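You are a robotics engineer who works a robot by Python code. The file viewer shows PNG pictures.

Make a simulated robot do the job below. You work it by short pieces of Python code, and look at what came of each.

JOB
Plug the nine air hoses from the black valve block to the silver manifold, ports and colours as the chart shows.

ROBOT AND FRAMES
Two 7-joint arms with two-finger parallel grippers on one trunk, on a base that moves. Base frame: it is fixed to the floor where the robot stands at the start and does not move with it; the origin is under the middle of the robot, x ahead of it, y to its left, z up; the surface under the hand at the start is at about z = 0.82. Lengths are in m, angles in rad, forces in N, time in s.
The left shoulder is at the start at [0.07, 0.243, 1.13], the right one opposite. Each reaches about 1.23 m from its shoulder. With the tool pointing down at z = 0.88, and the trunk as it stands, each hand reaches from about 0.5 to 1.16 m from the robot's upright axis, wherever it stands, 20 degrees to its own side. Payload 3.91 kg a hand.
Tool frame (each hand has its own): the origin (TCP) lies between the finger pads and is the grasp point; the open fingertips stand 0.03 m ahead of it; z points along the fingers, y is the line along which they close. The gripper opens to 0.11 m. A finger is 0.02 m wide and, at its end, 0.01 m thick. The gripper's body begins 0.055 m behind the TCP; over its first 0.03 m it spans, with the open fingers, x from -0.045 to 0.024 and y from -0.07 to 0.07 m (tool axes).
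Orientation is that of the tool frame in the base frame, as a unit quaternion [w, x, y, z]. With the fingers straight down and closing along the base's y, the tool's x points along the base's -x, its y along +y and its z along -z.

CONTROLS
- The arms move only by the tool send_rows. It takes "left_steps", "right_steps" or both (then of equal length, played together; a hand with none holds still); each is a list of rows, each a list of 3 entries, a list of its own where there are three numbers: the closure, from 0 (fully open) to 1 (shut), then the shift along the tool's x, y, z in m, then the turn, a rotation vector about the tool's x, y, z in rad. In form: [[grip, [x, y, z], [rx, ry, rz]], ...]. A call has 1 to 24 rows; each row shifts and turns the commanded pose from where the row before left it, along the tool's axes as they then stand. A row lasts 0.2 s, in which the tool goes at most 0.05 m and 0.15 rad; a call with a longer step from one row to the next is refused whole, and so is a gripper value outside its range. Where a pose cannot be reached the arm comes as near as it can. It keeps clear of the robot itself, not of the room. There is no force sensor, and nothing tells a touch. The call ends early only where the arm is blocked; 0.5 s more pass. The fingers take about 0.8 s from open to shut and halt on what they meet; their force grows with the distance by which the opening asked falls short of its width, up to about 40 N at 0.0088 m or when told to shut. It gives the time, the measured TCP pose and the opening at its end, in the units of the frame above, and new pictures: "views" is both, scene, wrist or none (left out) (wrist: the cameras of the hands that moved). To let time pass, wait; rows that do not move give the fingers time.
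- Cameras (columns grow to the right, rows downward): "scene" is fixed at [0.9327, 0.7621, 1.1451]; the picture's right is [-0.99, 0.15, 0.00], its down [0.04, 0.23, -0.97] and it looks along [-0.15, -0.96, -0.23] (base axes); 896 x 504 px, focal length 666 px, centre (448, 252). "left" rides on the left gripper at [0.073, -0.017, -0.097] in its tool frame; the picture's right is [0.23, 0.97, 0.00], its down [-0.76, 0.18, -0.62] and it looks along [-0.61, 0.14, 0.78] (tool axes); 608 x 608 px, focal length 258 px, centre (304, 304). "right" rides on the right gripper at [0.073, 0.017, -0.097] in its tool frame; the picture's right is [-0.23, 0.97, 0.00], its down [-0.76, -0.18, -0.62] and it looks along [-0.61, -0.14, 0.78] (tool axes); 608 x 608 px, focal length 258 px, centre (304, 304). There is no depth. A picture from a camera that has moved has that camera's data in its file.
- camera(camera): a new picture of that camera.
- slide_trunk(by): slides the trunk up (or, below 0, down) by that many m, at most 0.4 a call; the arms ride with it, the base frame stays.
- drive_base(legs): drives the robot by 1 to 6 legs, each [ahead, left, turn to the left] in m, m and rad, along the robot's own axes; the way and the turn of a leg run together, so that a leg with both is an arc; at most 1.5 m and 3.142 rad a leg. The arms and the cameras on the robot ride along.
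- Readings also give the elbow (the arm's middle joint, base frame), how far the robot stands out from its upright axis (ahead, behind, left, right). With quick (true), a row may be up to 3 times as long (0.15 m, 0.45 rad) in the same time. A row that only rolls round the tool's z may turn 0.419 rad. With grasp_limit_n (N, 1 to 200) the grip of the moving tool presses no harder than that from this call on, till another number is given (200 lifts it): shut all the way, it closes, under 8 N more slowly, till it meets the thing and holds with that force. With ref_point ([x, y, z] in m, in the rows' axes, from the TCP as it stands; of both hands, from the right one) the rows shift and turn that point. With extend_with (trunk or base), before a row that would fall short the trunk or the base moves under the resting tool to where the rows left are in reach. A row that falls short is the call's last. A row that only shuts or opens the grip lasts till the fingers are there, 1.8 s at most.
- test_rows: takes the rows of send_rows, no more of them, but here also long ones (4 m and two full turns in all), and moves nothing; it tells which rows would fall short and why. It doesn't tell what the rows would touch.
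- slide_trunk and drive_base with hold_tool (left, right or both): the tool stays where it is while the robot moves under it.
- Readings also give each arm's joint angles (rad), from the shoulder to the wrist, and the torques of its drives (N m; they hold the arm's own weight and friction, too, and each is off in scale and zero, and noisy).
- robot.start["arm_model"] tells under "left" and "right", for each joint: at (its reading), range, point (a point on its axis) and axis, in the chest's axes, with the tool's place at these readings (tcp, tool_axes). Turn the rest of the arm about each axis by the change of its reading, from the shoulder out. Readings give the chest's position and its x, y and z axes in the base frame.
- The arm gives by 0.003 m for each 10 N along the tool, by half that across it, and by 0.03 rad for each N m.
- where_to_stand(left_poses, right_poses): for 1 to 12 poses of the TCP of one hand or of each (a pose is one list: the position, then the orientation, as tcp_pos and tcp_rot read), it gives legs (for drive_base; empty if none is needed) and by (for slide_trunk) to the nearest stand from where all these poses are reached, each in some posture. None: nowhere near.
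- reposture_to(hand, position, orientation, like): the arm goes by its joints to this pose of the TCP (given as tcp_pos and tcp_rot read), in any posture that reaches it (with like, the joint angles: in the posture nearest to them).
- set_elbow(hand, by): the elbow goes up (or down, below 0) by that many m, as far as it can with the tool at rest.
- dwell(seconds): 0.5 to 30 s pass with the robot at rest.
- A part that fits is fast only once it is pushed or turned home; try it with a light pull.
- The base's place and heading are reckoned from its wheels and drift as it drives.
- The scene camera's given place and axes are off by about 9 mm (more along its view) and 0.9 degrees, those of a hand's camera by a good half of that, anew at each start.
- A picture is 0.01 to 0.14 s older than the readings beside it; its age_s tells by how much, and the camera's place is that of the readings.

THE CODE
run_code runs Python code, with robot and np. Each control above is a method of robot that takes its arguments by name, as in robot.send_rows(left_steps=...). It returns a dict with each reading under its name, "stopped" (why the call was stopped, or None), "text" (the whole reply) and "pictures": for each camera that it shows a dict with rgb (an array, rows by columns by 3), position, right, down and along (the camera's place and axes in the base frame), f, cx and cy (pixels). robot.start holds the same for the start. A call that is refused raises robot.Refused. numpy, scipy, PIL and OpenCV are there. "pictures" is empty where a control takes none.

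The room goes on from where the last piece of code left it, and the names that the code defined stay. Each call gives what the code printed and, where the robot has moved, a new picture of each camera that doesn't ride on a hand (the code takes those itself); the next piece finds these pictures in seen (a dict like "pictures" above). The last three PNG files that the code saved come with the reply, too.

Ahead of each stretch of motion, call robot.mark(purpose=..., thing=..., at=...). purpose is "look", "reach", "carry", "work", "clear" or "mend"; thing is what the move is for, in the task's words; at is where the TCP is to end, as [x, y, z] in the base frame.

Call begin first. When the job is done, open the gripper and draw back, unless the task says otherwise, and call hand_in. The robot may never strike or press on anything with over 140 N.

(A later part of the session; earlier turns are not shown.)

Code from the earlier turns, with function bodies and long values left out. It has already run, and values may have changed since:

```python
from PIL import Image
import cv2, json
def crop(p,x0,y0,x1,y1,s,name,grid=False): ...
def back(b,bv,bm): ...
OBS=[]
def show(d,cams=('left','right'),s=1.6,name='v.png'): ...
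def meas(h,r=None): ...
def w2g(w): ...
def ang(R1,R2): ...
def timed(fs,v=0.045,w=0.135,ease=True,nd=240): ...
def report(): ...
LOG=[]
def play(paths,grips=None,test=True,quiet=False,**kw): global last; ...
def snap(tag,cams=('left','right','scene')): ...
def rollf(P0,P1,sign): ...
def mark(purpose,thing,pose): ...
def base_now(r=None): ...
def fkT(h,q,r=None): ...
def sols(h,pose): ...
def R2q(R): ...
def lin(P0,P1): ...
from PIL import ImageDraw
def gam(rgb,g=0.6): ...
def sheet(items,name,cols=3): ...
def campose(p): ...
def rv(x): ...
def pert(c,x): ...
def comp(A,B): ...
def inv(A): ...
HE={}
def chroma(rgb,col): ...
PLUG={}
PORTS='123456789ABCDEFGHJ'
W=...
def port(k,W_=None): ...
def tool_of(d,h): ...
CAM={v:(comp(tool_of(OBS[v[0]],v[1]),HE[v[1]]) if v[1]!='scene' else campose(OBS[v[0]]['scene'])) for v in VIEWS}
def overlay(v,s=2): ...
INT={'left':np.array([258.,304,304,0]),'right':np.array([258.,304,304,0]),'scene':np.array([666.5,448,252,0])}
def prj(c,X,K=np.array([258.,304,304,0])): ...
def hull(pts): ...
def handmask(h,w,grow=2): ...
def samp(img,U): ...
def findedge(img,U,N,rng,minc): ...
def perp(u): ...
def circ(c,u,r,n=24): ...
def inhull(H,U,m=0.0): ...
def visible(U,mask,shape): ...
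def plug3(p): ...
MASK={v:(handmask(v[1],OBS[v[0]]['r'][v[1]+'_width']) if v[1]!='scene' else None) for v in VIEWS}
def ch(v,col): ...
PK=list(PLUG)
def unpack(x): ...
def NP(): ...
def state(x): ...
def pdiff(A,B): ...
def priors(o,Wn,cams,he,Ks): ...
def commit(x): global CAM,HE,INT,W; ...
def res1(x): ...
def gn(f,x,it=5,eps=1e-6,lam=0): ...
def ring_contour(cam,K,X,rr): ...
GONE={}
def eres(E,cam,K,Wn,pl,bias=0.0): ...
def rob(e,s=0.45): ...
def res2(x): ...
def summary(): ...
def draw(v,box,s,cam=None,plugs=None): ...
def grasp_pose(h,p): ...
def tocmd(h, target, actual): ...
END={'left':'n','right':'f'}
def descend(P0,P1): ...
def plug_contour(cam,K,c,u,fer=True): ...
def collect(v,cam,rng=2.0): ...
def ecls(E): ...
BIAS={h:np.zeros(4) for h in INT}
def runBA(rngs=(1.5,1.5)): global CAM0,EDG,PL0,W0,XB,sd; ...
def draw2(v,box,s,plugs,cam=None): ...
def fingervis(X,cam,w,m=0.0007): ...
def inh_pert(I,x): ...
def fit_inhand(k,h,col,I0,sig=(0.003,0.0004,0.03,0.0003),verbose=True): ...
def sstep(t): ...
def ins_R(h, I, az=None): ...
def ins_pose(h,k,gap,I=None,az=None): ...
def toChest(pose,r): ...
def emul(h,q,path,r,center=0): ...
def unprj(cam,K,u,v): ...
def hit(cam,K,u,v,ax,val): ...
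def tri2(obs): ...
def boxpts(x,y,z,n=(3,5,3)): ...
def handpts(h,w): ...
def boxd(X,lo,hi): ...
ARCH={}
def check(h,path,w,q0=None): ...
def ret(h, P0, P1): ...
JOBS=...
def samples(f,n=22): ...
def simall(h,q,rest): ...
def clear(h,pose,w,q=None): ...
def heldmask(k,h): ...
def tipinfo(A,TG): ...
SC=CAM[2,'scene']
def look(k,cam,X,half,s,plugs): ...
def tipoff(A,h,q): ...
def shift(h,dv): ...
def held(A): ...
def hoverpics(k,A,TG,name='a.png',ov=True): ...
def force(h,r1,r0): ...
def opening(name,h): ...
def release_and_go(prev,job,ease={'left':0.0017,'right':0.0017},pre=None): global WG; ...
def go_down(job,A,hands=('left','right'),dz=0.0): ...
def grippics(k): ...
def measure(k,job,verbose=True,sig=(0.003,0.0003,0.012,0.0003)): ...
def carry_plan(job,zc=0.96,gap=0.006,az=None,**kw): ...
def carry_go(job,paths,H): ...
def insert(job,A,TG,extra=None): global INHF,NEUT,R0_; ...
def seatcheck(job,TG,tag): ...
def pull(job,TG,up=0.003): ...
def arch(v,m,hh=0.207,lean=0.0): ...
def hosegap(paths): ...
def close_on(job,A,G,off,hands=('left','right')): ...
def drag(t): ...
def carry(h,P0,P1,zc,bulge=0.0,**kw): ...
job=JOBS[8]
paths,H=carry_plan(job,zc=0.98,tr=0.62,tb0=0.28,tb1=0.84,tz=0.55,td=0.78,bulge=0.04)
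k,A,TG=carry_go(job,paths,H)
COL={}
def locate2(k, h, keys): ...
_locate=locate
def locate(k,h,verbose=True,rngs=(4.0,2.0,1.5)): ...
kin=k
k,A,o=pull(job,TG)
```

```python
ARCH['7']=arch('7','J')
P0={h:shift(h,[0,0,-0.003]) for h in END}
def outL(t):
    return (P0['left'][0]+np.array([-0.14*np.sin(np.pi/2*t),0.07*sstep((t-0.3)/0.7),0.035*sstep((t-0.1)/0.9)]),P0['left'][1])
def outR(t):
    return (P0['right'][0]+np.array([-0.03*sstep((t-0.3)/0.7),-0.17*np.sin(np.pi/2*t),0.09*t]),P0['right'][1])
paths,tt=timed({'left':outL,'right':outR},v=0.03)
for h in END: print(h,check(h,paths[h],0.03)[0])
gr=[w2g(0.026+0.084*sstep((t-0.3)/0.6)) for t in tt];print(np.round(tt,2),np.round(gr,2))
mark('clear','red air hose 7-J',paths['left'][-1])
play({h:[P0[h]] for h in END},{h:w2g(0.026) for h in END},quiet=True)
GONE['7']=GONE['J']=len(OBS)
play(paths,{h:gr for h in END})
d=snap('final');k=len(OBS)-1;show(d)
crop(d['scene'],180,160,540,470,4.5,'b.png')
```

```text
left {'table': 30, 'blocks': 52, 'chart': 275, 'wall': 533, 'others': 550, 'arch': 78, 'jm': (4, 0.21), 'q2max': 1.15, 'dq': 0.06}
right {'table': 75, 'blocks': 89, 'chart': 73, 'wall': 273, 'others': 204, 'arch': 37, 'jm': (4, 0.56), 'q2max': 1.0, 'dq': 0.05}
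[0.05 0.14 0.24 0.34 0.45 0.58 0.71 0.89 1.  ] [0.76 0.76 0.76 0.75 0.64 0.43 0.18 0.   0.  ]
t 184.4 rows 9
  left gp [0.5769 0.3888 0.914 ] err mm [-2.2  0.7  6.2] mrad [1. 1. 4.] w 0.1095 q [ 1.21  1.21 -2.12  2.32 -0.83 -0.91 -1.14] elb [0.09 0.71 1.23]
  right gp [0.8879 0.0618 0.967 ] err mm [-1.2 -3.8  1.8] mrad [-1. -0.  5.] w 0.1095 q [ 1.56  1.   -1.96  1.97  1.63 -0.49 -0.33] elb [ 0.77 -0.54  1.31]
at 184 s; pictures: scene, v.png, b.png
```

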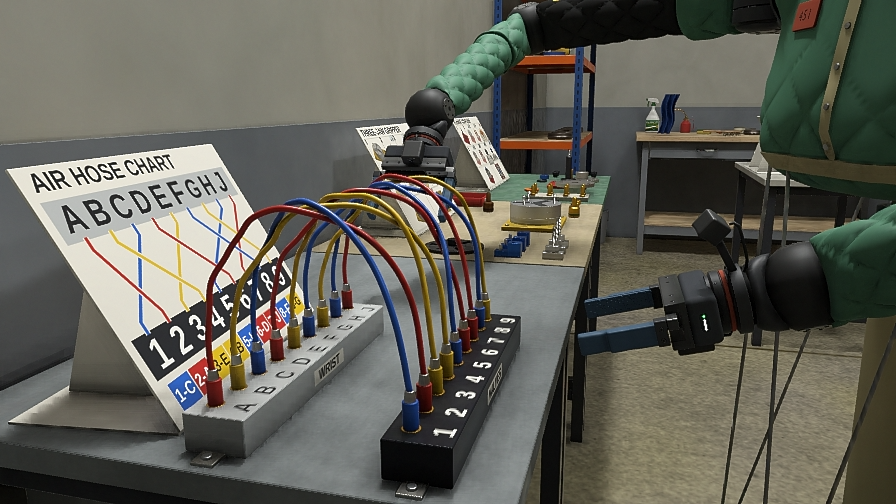

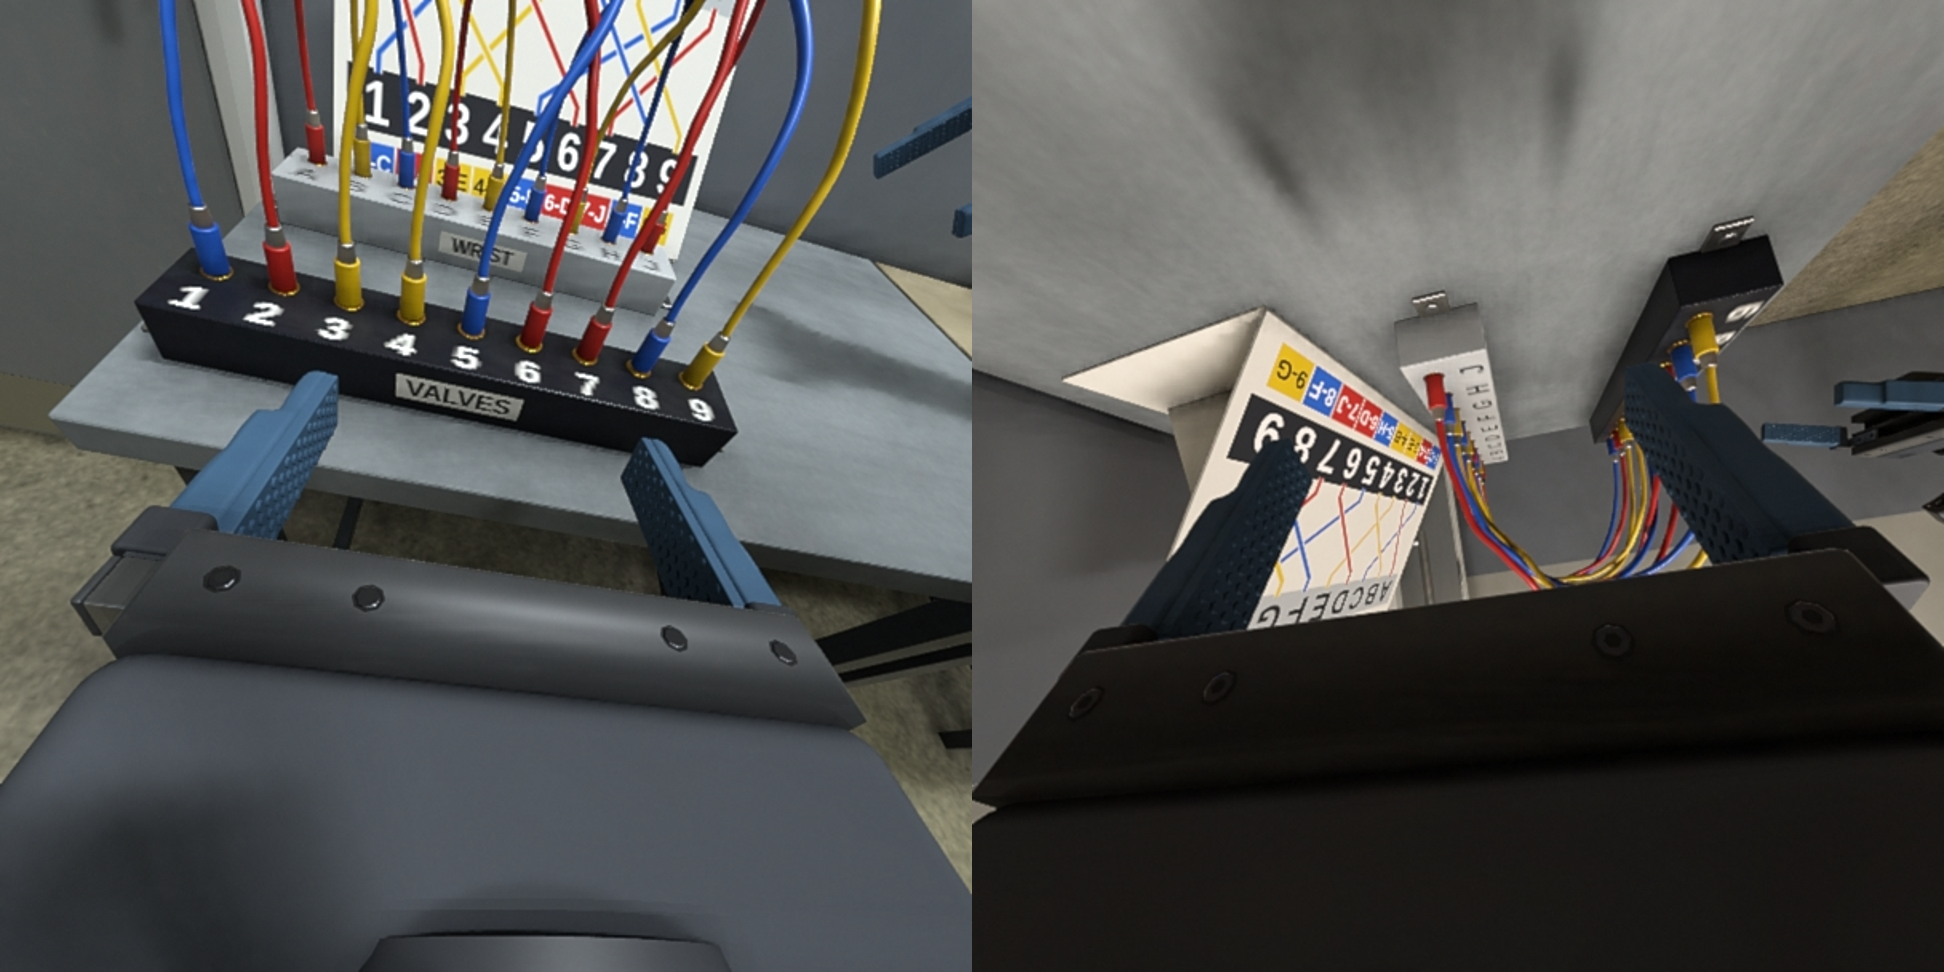

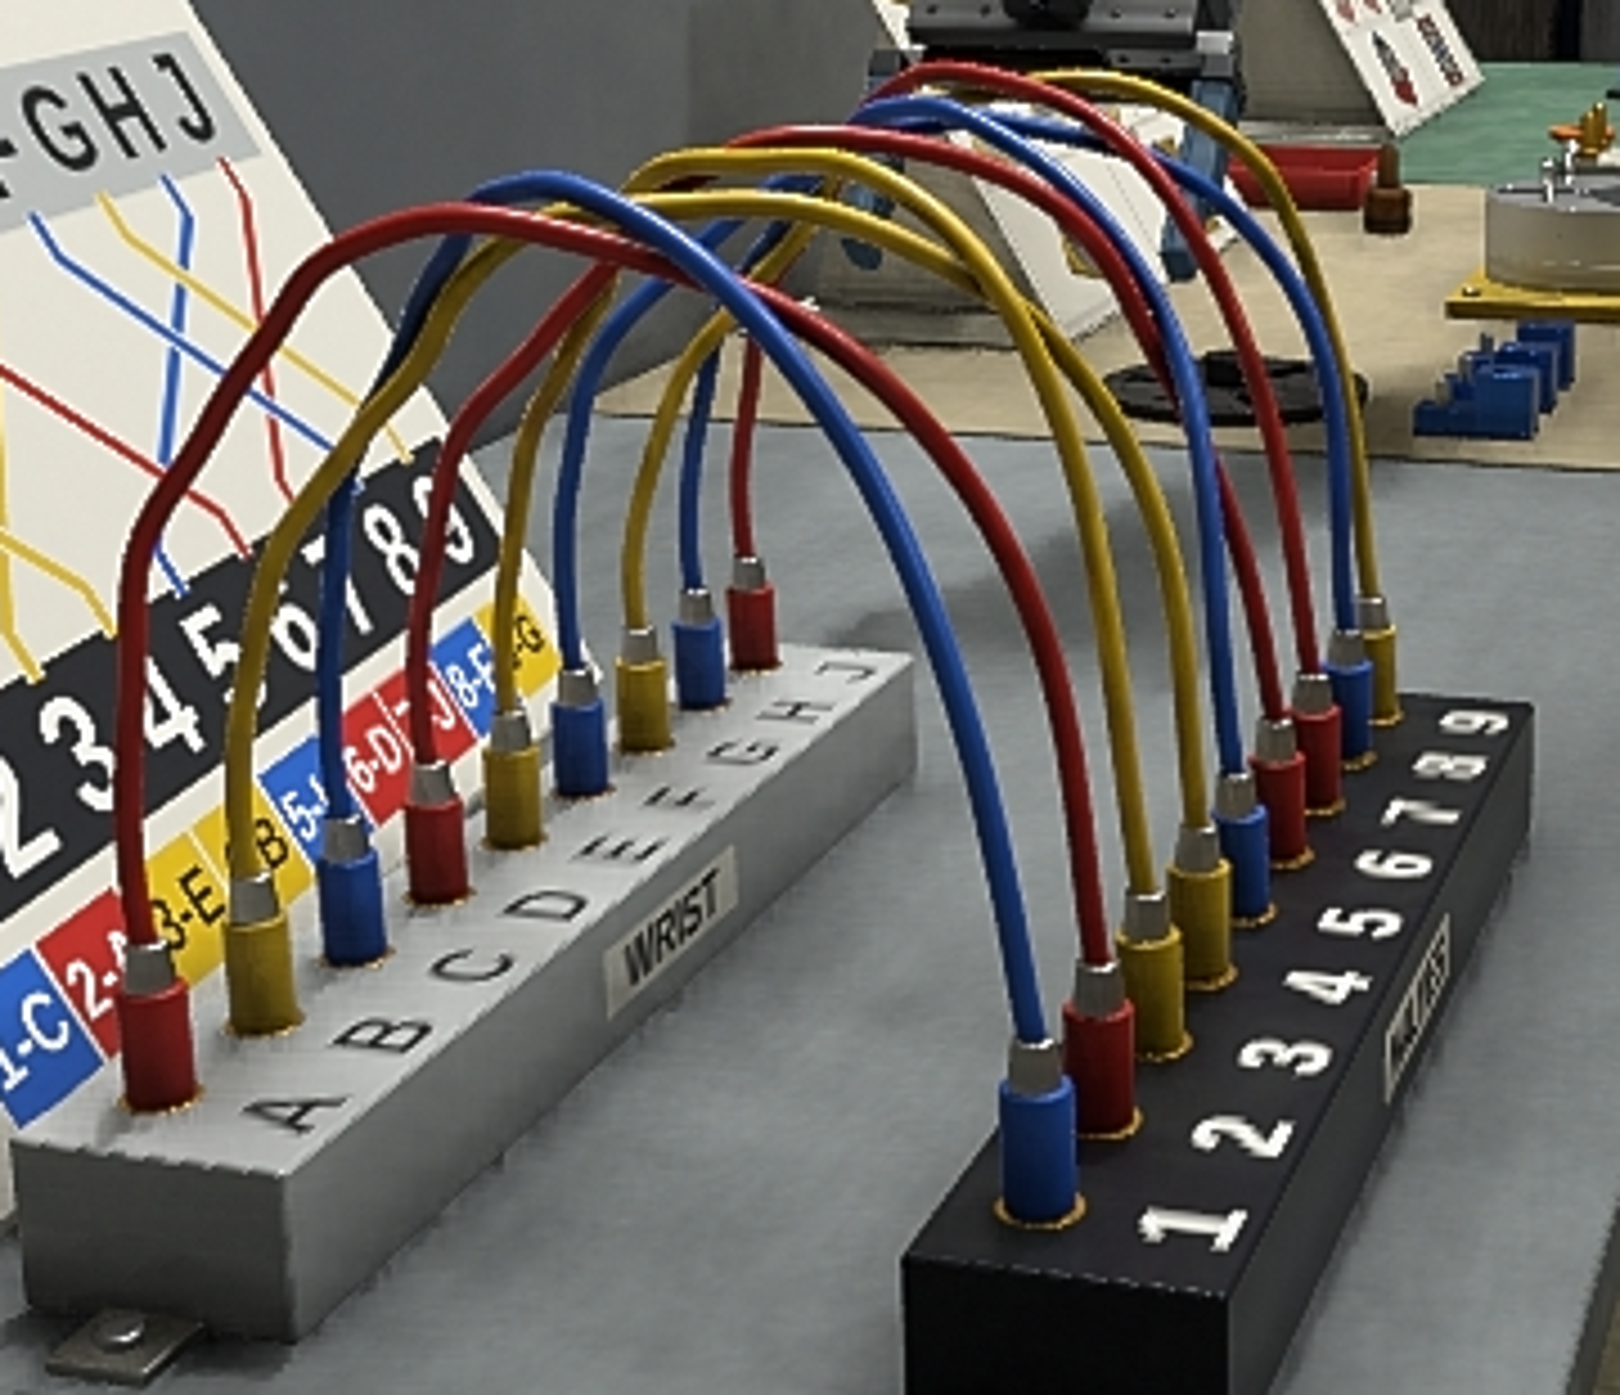

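```python
imgs=[robot.camera(camera='scene')['pictures']['scene']['rgb'].astype(float) for _ in range(4)];av=np.mean(imgs,0)
def heights(rgb,cam,K,keys):
    out={}
    for q in keys:
        im=chroma(rgb,COL[q]);dz=0.0
        for rng in(2.5,1.5):
            c=port(q)+[0,0,0.0134+dz];u=np.array([0,0,-1.]);o_=cam[0]-c;e1=np.r_[o_[:2],0];e1/=np.linalg.norm(e1);e2=np.cross(u,e1);t=np.linspace(-0.6,0.6,9)[:,None]
            X=c-u*0.013+W['rf']*(np.cos(t)*e1+np.sin(t)*e2);U=prj(cam,X,K);V=prj(cam,X+[0,0,1e-3],K)-U;n=np.linalg.norm(V,axis=1);N=V/n[:,None]
            M,g,st=findedge(im,U,N,rng,5);dz+=np.median((((M-U)*N).sum(1)/n)[g])*1e-3 if g.any() else 0
        out[q]=round(float(dz*1e3),1)
    return out
print('scene',heights(av,SC,INT['scene'],PORTS))
_locate(k,'left',False);T=locate2(k,'left',list('123456789'));print('left',heights(d['left']['rgb'],comp(T,HE['left']),INT['left'],'123456789'))
s0=OBS[2]['scene']['rgb'].astype(float)
df=np.abs(cv2.GaussianBlur(av,(3,3),0)-cv2.GaussianBlur(s0,(3,3),0)).max(2)
Image.fromarray(np.clip(df*3,0,255).astype(np.uint8)).resize((1792,1008)).save('a.png')
crop(d['left'],100,110,480,260,5,'b.png')
```

```text
scene {'1': 0.6, '2': -0.3, '3': 0.3, '4': 1.3, '5': 0.7, '6': 1.4, '7': 1.8, '8': 3.1, '9': 1.7, 'A': -0.3, 'B': 0.0, 'C': -0.0, 'D': -0.1, 'E': 0.1, 'F': 0.3, 'G': 0.3, 'H': 0.4, 'J': -0.3}
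left 68 n 0 203 res 0.43 change [-0.82  1.19 -2.54  3.71  1.18 -0.47] sd [0.17 0.25 0.28]
left {'1': -0.1, '2': -1.0, '3': -0.3, '4': 0.2, '5': -0.4, '6': 0.3, '7': 0.1, '8': 0.5, '9': -0.3}
at 184 s; pictures: a.png, b.png
```

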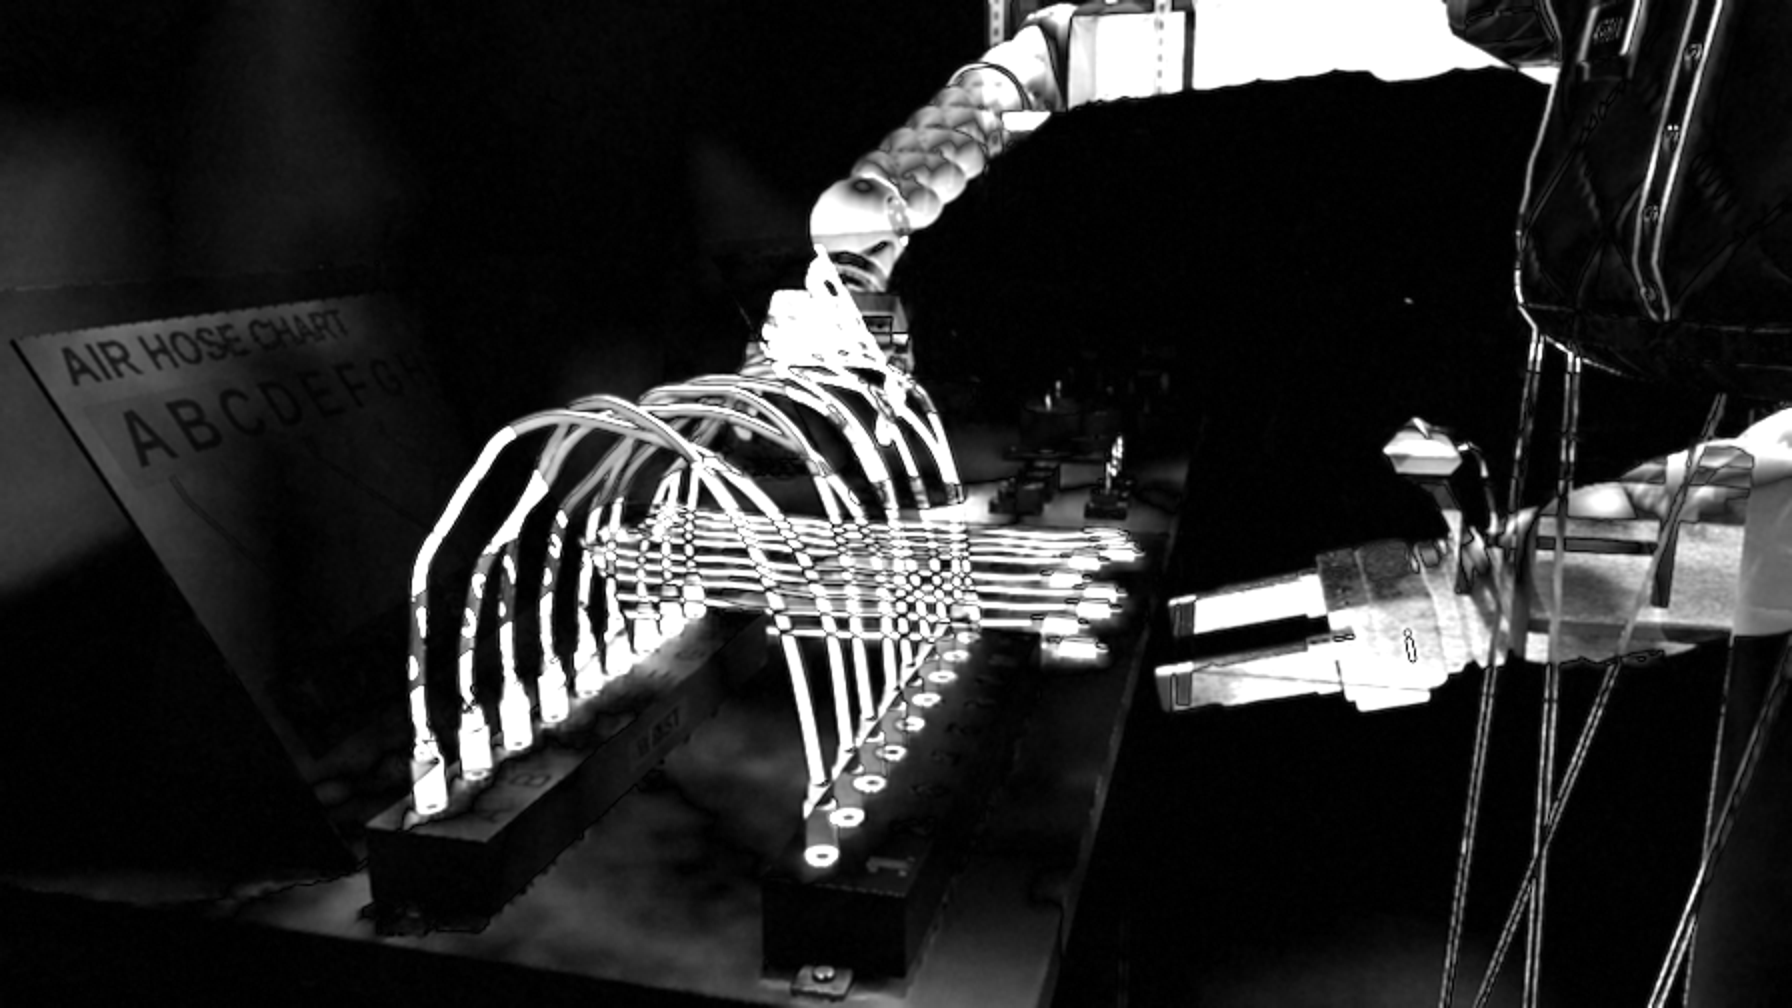

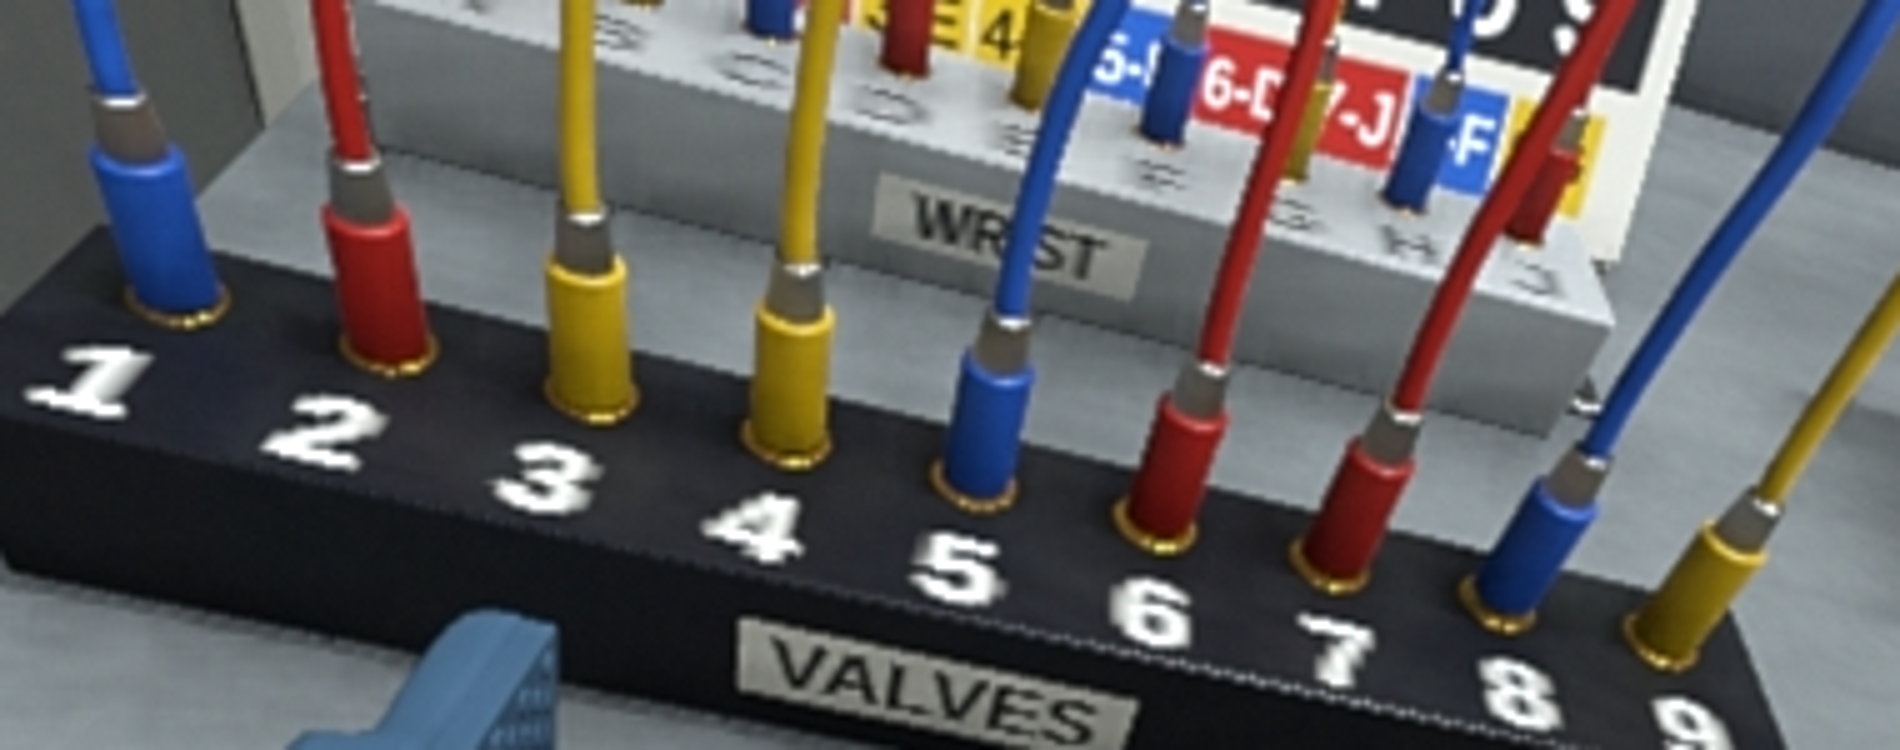

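```python
for i,dd in enumerate(OBS):
    if dd['tag'].startswith(('pre ','grip ','final')) and i>12:
        keys=[q for q in '123456789' if GONE[q]<=i]
        print(i,dd['tag'],heights(dd['scene']['rgb'],SC,INT['scene'],keys))
def plugview(rgb,cam,K,q,half,s):
    X=port(q)+[0,0,0.018];u=prj(cam,X,K).round().astype(int);box=np.array([u[0]-half//2,u[1]-half,u[0]+half//2,u[1]+half])
    im=crop(gam(rgb.astype(np.uint8),0.7),*box,s,None);dr=ImageDraw.Draw(im)
    for x,y in (np.vstack([plug_contour(cam,K,port(q)+[0,0,0.0134],np.array([0,0,-1.]))[2]])-box[:2])*s: dr.ellipse([x-1.3,y-1.3,x+1.3,y+1.3],fill=(0,255,0))
    for x,y in (ring_contour(cam,K,port(q),W['rr'])[1]-box[:2])*s: dr.ellipse([x-1.3,y-1.3,x+1.3,y+1.3],fill=(0,255,255))
    return im
sheet([plugview(av,SC,INT['scene'],q,26,12) for q in '123456789J'],'a.png',5)
```

```text
14 pre y3 {'2': -0.3}
16 grip y3 {'2': -0.3}
20 pre b3 {'2': -0.2, '4': 1.4}
22 grip b3 {'2': -0.2, '4': 1.4}
26 pre r2 {'1': 0.5, '2': -0.3, '4': 1.4}
28 grip r2 {'1': 0.5, '2': -0.4, '4': 1.3}
32 pre y2 {'1': 0.5, '2': -0.3, '4': 1.2, '6': 1.4}
34 grip y2 {'1': 0.5, '2': -0.3, '4': 1.2, '6': 1.5}
38 pre b2 {'1': 0.4, '2': -0.1, '3': 0.2, '4': 1.4, '6': 1.5}
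40 grip b2 {'1': 0.4, '2': -0.1, '3': 0.3, '4': 1.4, '6': 1.4}
44 pre y1 {'1': 0.5, '2': -0.1, '3': 0.2, '4': 1.3, '6': 1.2, '8': 3.1}
46 grip y1 {'1': 0.6, '2': -0.2, '3': 0.3, '4': 1.3, '6': 1.1, '8': 3.1}
51 pre b1 {'1': 0.5, '2': -0.1, '3': 0.2, '4': 1.4, '6': 1.4, '8': 2.9, '9': 1.2}
53 grip b1 {'1': 0.5, '2': -0.2, '3': 0.3, '4': 1.4, '6': 1.4, '8': 2.9, '9': 1.1}
55 pre b1f {'1': 0.5, '2': -0.3, '3': 0.2, '4': 1.3, '6': 1.2, '8': 3.2, '9': 1.3}
57 grip b1 {'1': 0.4, '2': -0.3, '3': 0.2, '4': 1.2, '6': 1.2, '8': 3.0, '9': 1.3}
62 pre r3 {'1': 0.5, '2': -0.4, '3': 0.1, '4': 1.4, '5': 0.8, '6': 1.4, '8': 3.0, '9': 1.5}
64 grip r3 {'1': 0.6, '2': -0.3, '3': 0.1, '4': 1.4, '5': 0.7, '6': 1.3, '8': 3.2, '9': 1.4}
68 final {'1': 0.6, '2': -0.3, '3': 0.3, '4': 1.3, '5': 0.8, '6': 1.5, '7': 1.8, '8': 3.2, '9': 1.7}
at 184 s; pictures: a.png
```

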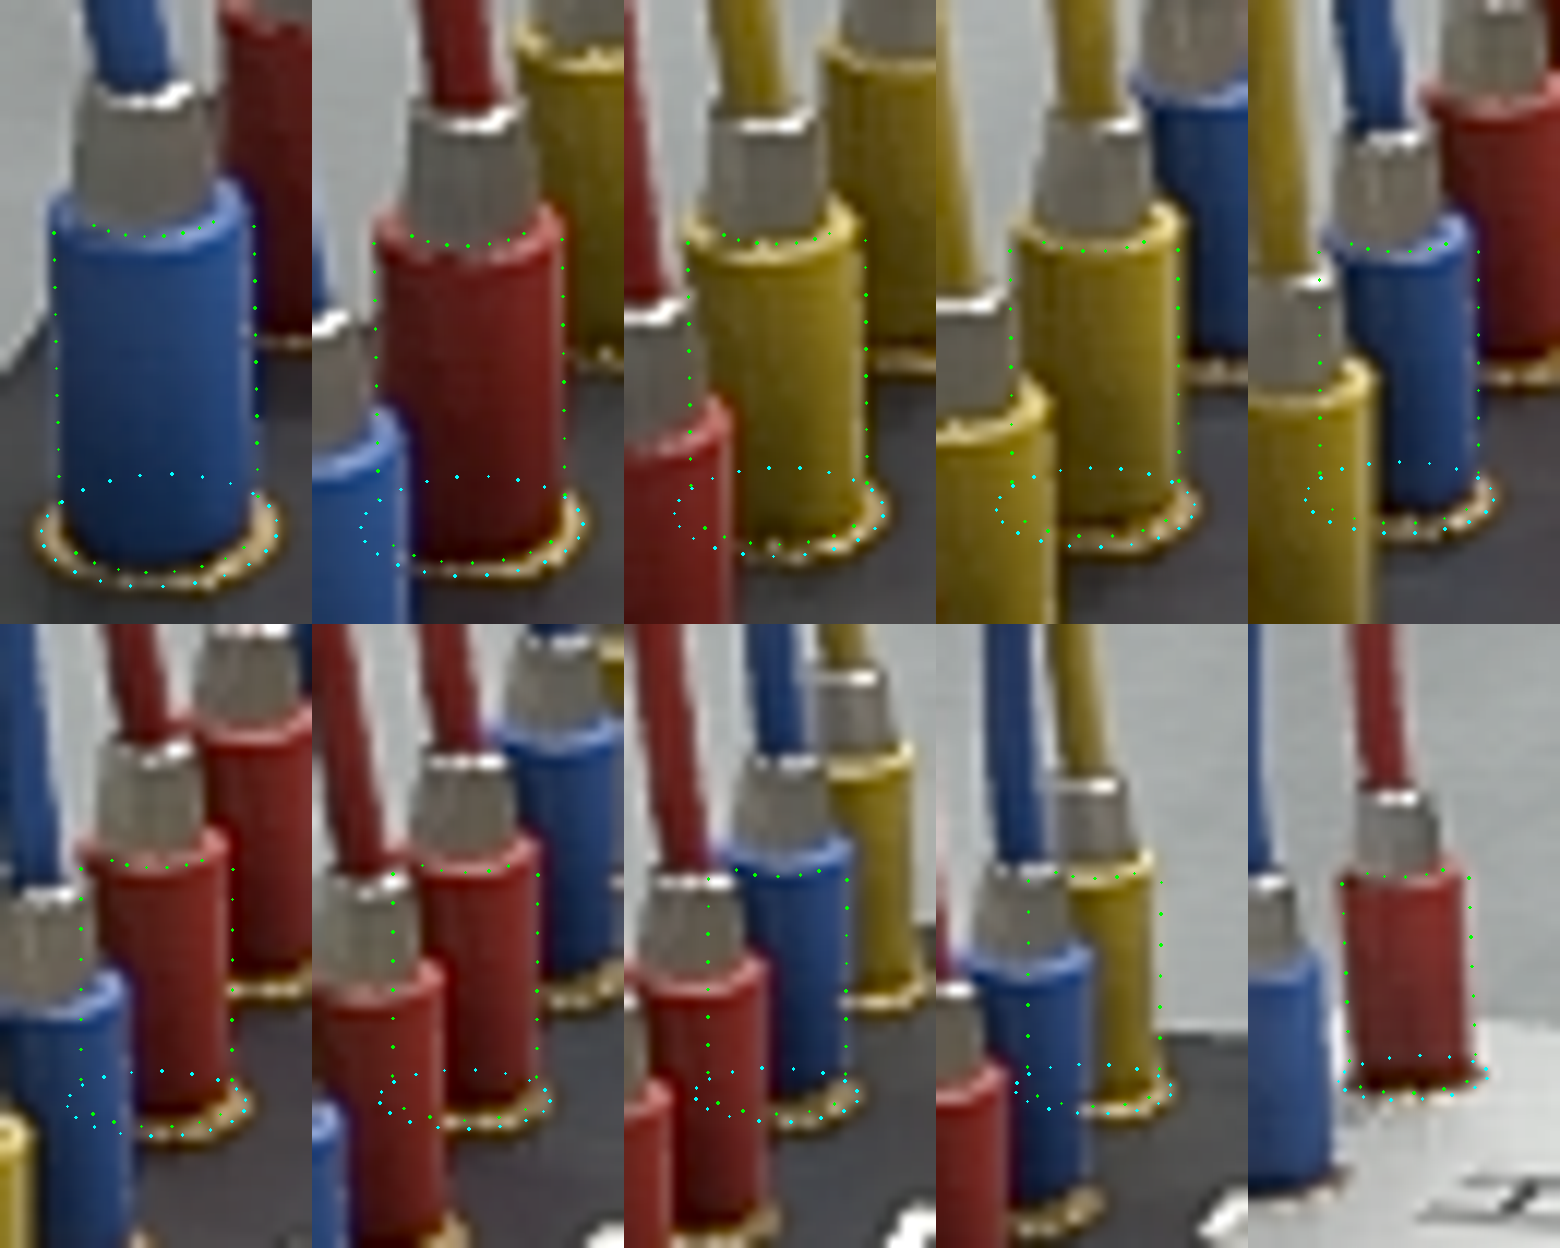

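```python
name2job={j[0]:j for j in JOBS}
for i,dd in enumerate(OBS):
    t=dd['tag'].split()
    jb=JOBS[0] if dd['tag'] in('in1','in1b','pull1') else (name2job[t[1]] if t[0] in('in','in2','pull') else None)
    if jb: print(i,dd['tag'],'t',dd['r']['time'],heights(dd['scene']['rgb'],SC,INT['scene'],jb[1:]),'age',dd['left']['age_s'],dd['scene']['age_s'],'camz',round(dd['left']['position'][2]*1e3-dd['cmd']['left'][0][2]*1e3,1))
print()
for n,(c,r) in enumerate(LOG):
    m=meas('left',r)[0];m2=meas('right',r)[0]
    if abs(m[0]-0.692)<0.01 and m[2]<0.9 and m[1]>0.2: print(r['time'],'L cmd z %.1f meas z %.1f w %.1f | R cmd z %.1f meas %.1f w %.1f'%(c['left'][0][2]*1e3,m[2]*1e3,r['left_width']*1e3,c['right'][0][2]*1e3,m2[2]*1e3,r['right_width']*1e3),np.round(r['left_joint torques'],1))
```

```text
11 in1 t 31.9 {'2': 0.9, 'A': 0.0} age 0.099 0.1 camz 101.3
12 in1b t 32.4 {'2': 0.4, 'A': -0.3} age 0.119 0.119 camz 103.7
13 pull1 t 33.1 {'2': 0.5, 'A': -0.5} age 0.089 0.089 camz 97.0
18 in y3 t 50.9 {'4': 0.7, 'B': 0.1} age 0.108 0.108 camz 105.2
19 pull y3 t 51.6 {'4': 0.8, 'B': 0.1} age 0.111 0.112 camz 96.3
24 in b3 t 68.2 {'1': -0.0, 'C': 0.2} age 0.092 0.092 camz 105.6
25 pull b3 t 69.0 {'1': -0.0, 'C': -0.0} age 0.096 0.096 camz 97.1
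30 in r2 t 85.4 {'6': 1.0, 'D': 0.0} age 0.108 0.108 camz 103.1
31 pull r2 t 86.0 {'6': 1.1, 'D': -0.1} age 0.111 0.111 camz 94.8
36 in y2 t 104.7 {'3': 0.7, 'E': 0.9} age 0.101 0.102 camz 105.7
37 pull y2 t 105.5 {'3': 0.8, 'E': 0.2} age 0.105 0.106 camz 95.1
42 in b2 t 121.5 {'8': 0.8, 'F': 0.3} age 0.116 0.116 camz 104.8
43 pull b2 t 122.4 {'8': 1.4, 'F': 0.4} age 0.103 0.104 camz 98.4
48 in y1 t 138.1 {'9': 1.6, 'G': 0.5} age 0.096 0.097 camz 106.7
49 in2 y1 t 138.9 {'9': 1.5, 'G': 0.1} age 0.116 0.117 camz 107.3
50 pull y1 t 139.4 {'9': 1.9, 'G': 0.1} age 0.086 0.086 camz 97.2
60 in b1 t 162.1 {'5': 0.4, 'H': 0.5} age 0.112 0.112 camz 107.5
61 pull b1 t 162.9 {'5': 0.8, 'H': 0.2} age 0.116 0.116 camz 99.2
66 in r3 t 179.0 {'7': 1.6, 'J': -0.0} age 0.11 0.11 camz 106.9
67 pull r3 t 179.8 {'7': 2.5, 'J': -0.3} age 0.114 0.114 camz 98.1

30.9 L cmd z 888.7 meas z 891.7 w 13.4 | R cmd z 903.1 meas 904.0 w 13.5 [30.4  9.1 15.8  9.1 -0.9 -1.   0.2]
31.9 L cmd z 874.7 meas z 880.4 w 13.4 | R cmd z 889.0 meas 895.3 w 13.5 [23.7  7.5 10.1  8.4 -0.2  0.6  0.2]
32.4 L cmd z 870.7 meas z 880.2 w 13.4 | R cmd z 882.0 meas 890.5 w 13.5 [17.9  5.5  5.9  8.3  0.4  1.9  0.2]
33.1 L cmd z 879.1 meas z 880.6 w 13.4 | R cmd z 892.8 meas 890.8 w 13.5 [28.8  7.8 14.9 10.  -1.  -0.5  0.2]
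34.2 L cmd z 877.4 meas z 880.2 w 20.2 | R cmd z 891.1 meas 890.8 w 25.6 [30.5 10.1 15.3  9.1 -0.8 -1.   0.2]
49.6 L cmd z 893.8 meas z 894.8 w 13.4 | R cmd z 908.0 meas 910.2 w 13.2 [31.7  5.4 15.2  9.5 -1.1 -1.   0.2]
50.9 L cmd z 871.9 meas z 880.7 w 13.4 | R cmd z 880.7 meas 892.2 w 13.1 [20.7  4.2  5.5  7.7  1.   1.5  0.2]
51.6 L cmd z 882.9 meas z 881.9 w 13.4 | R cmd z 893.7 meas 891.3 w 13.1 [37.2  7.4 19.3 10.5 -2.2 -2.2  0.2]
52.8 L cmd z 879.9 meas z 884.1 w 26.4 | R cmd z 890.7 meas 892.1 w 25.8 [31.4  5.8 15.1  9.6 -1.1 -0.8  0.2]
66.8 L cmd z 893.6 meas z 897.0 w 13.5 | R cmd z 907.4 meas 905.5 w 13.3 [30.6  7.4 16.2  7.9 -0.8 -1.   0.2]
68.2 L cmd z 869.6 meas z 880.5 w 13.5 | R cmd z 882.8 meas 891.7 w 13.3 [16.7  5.5  5.   6.   0.5  2.   0.2]
69.0 L cmd z 880.6 meas z 880.0 w 13.5 | R cmd z 895.8 meas 893.3 w 13.3 [36.1  9.2 19.8  7.7 -1.2 -2.4  0.2]
70.6 L cmd z 877.6 meas z 881.2 w 26.5 | R cmd z 892.8 meas 892.8 w 25.5 [29.8  7.7 15.6  7.9 -0.8 -1.1  0.1]
84.1 L cmd z 894.5 meas z 895.0 w 13.3 | R cmd z 907.5 meas 906.5 w 12.9 [33.3  5.1 14.6 10.8 -1.1 -0.9  0.2]
85.4 L cmd z 872.2 meas z 880.1 w 13.3 | R cmd z 881.9 meas 891.2 w 12.8 [22.6  3.   6.1  9.   1.   1.5  0.2]
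86.0 L cmd z 883.2 meas z 880.0 w 13.3 | R cmd z 894.9 meas 891.5 w 12.8 [36.1  5.  17.4 13.7 -2.7 -1.1  0.4]
87.6 L cmd z 880.2 meas z 882.8 w 23.5 | R cmd z 891.9 meas 893.1 w 24.0 [33.4  4.8 14.  11.  -1.2 -0.8  0.1]
103.4 L cmd z 894.6 meas z 896.9 w 13.3 | R cmd z 907.7 meas 908.0 w 13.8 [31.2  7.6 15.9  9.8 -1.  -0.9  0.2]
104.7 L cmd z 871.0 meas z 880.5 w 13.3 | R cmd z 880.9 meas 890.4 w 13.8 [19.2  4.7  6.5  6.   1.   1.5  0.1]
105.5 L cmd z 882.0 meas z 881.5 w 13.3 | R cmd z 893.9 meas 890.7 w 13.8 [36.8  8.4 19.4  9.3 -1.6 -2.   0.1]
107.2 L cmd z 879.0 meas z 881.2 w 26.4 | R cmd z 890.9 meas 891.2 w 25.4 [31.2  6.8 15.8  9.2 -0.9 -1.   0.1]
120.1 L cmd z 895.1 meas z 897.9 w 13.4 | R cmd z 908.3 meas 909.1 w 13.4 [34.1  4.5 14.2 11.5 -1.3 -0.7  0.1]
121.5 L cmd z 871.5 meas z 881.1 w 13.4 | R cmd z 883.8 meas 892.7 w 13.4 [24.2  3.6  5.7  8.5  1.5  1.1  0.3]
122.4 L cmd z 882.5 meas z 883.0 w 13.4 | R cmd z 896.8 meas 893.1 w 13.4 [40.6  3.7 18.9 13.4 -3.  -1.6  0.1]
123.5 L cmd z 879.5 meas z 883.5 w 26.3 | R cmd z 893.8 meas 893.8 w 25.6 [34.5  4.7 13.5 11.4 -1.3 -0.7  0.2]
136.8 L cmd z 894.9 meas z 897.4 w 13.4 | R cmd z 908.3 meas 908.3 w 13.1 [34.8  2.8 14.  11.7 -1.4 -0.6  0.2]
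138.1 L cmd z 870.5 meas z 880.6 w 13.4 | R cmd z 884.1 meas 894.0 w 13.1 [23.1  1.5  4.1  7.9  1.8  1.7  0.2]
138.9 L cmd z 867.5 meas z 880.3 w 13.4 | R cmd z 879.1 meas 893.8 w 13.1 [18.6  3.   0.3  6.7  3.1  2.2  0.2]
139.4 L cmd z 881.5 meas z 881.6 w 13.4 | R cmd z 897.1 meas 892.5 w 13.1 [39.4  4.1 17.4 11.7 -2.8 -1.4  0.2]
141.0 L cmd z 878.5 meas z 883.6 w 26.3 | R cmd z 894.1 meas 895.0 w 26.2 [34.8  4.2 13.8 11.5 -1.4 -0.8  0.2]
160.8 L cmd z 894.5 meas z 897.3 w 13.6 | R cmd z 909.8 meas 910.3 w 13.6 [31.4  5.8 14.8  9.7 -1.1 -0.7  0.2]
162.1 L cmd z 867.9 meas z 880.5 w 13.6 | R cmd z 881.2 meas 893.7 w 12.9 [19.6  4.4  4.8  5.7  1.7  1.6  0.2]
162.9 L cmd z 880.9 meas z 880.5 w 13.6 | R cmd z 897.2 meas 894.6 w 12.9 [39.1  7.1 20.5 10.4 -2.5 -1.9  0.2]
164.4 L cmd z 877.9 meas z 881.9 w 26.5 | R cmd z 894.2 meas 896.0 w 26.1 [31.6  6.9 14.3 10.5 -1.  -0.9  0.1]
177.5 L cmd z 894.4 meas z 898.4 w 13.4 | R cmd z 909.8 meas 910.1 w 13.3 [33.2  5.  14.6 11.  -1.2 -0.8  0.1]
179.0 L cmd z 869.0 meas z 881.3 w 13.4 | R cmd z 880.0 meas 892.6 w 13.0 [17.8  1.9  1.7  9.3  2.2  2.5  0.3]
179.8 L cmd z 882.0 meas z 882.6 w 13.4 | R cmd z 896.0 meas 892.7 w 13.0 [37.6  4.5 18.1 14.5 -2.6 -1.4  0.2]
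181.5 L cmd z 879.0 meas z 883.6 w 26.5 | R cmd z 893.0 meas 892.5 w 26.0 [33.1  5.6 14.2 11.2 -1.2 -0.9  0.2]
at 184 s; pictures: none, as the robot has not moved
```

```python
IN={'2':12,'4':18,'1':24,'6':30,'3':36,'8':42,'9':49,'5':60,'7':66};PU={'2':13,'4':19,'1':25,'6':31,'3':37,'8':43,'9':50,'5':61,'7':67}
def prof(rgb,q,cam=SC,K=INT['scene']):
    zs=np.arange(0.024,0.046,0.0002);o_=cam[0]-port(q);e1=np.r_[o_[:2],0];e1/=np.linalg.norm(e1);e2=np.cross([0,0,1],e1)
    X=port(q)+zs[:,None,None]*np.array([0,0,1.])+np.linspace(-0.002,0.002,5)[None,:,None]*e2+0.004*e1
    Y=rgb.astype(float)@[0.299,0.587,0.114];return zs,samp(Y,prj(cam,X,K)).mean(1)
def peak(rgb,q,**kw):
    zs,p=prof(rgb,q,**kw);m=(zs>0.032)&(zs<0.042);w=np.clip(p[m]-(p[m].max()+np.median(p[m]))/2,0,None);return (zs[m]@w/w.sum())*1e3
for q in '123456789': print(q,'pressed %.1f pull %.1f now %.1f'%(peak(OBS[IN[q]]['scene']['rgb'],q),peak(OBS[PU[q]]['scene']['rgb'],q),peak(av,q)))
print({q:round(peak(av,q),1) for q in 'ABCDEFGHJ'})
items=[]
for rgbs in ([OBS[IN[q]]['scene']['rgb'] for q in '123456789'],[av]*9):
    for q,rgb in zip('123456789',rgbs):
        u=prj(SC,port(q)+[0,0,0.03],INT['scene']).round().astype(int);im=crop(rgb.astype(np.uint8),u[0]-9,u[1]-14,u[0]+9,u[1]+14,11,None);dr=ImageDraw.Draw(im)
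        for y in range(0,308,44): dr.line([0,y,12,y],fill=(0,255,0))
        items.append(im)
sheet([items[i+9*j] for i in range(9) for j in(0,1)],'a.png',6)
```

```text
1 pressed 36.0 pull 36.3 now 36.4
2 pressed 35.7 pull 35.8 now 35.8
3 pressed 36.2 pull 36.2 now 36.2
4 pressed 36.2 pull 36.2 now 37.4
5 pressed 35.7 pull 35.9 now 36.9
6 pressed 35.5 pull 36.3 now 37.4
7 pressed 35.7 pull 36.4 now 37.6
8 pressed 36.0 pull 36.1 now 38.5
9 pressed 35.6 pull 36.6 now 36.6
{'A': np.float64(35.9), 'B': np.float64(36.0), 'C': np.float64(35.6), 'D': np.float64(35.5), 'E': np.float64(36.1), 'F': np.float64(35.5), 'G': np.float64(35.5), 'H': np.float64(36.4), 'J': np.float64(35.6)}
at 184 s; pictures: a.png
```

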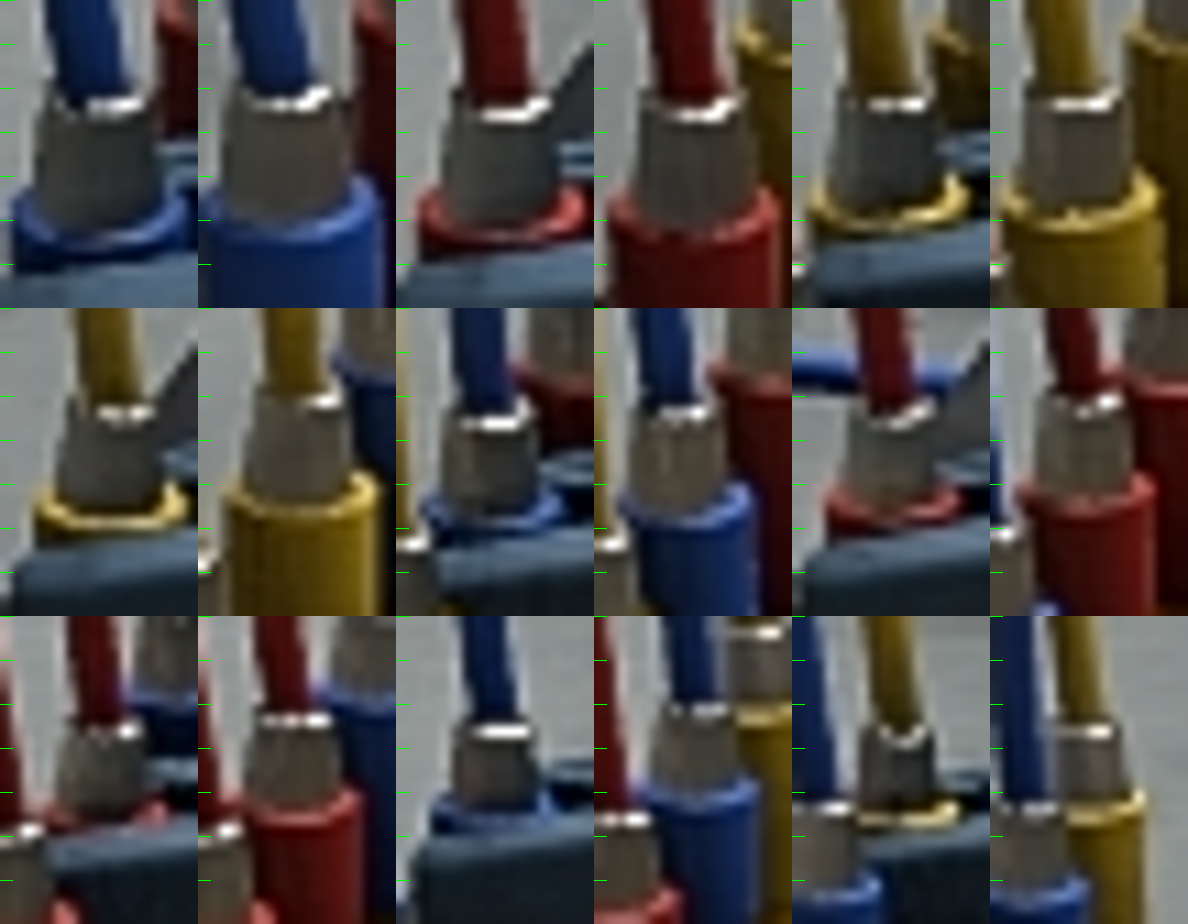

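```python
for i in (29,35,37,41,47,59,61):
    dd=OBS[i];T=_locate(i,'left',False);keys=[q for q in '123456789' if GONE[q]<=i and 20<prj(CAM[i,'left'],port(q)+[0,0,0.026],INT['left'])[0]<590]
    print(i,dd['tag'],heights(dd['left']['rgb'],CAM[i,'left'],INT['left'],keys))
im=crop(gam(OBS[35]['left']['rgb'],0.8),60,170,608,350,3.4,'a.png')
```

```text
29 hover r2 {'4': 1.4}
35 hover y2 {'1': 0.8, '2': -0.2, '4': 1.2, '6': 1.6}
37 pull y2 {'1': 0.8, '2': -0.2, '4': 1.2, '6': 1.4}
41 hover b2 {'6': 1.8}
47 hover y1 {'6': 1.5, '8': 0.0}
59 hover b1 {'2': -0.6, '3': 0.6, '4': 1.0, '6': 1.9, '8': 0.0, '9': 1.3}
61 pull b1 {'2': -0.5, '3': 0.7, '4': 1.0, '6': 1.7, '8': 0.0, '9': 1.0}
at 184 s; pictures: a.png
```

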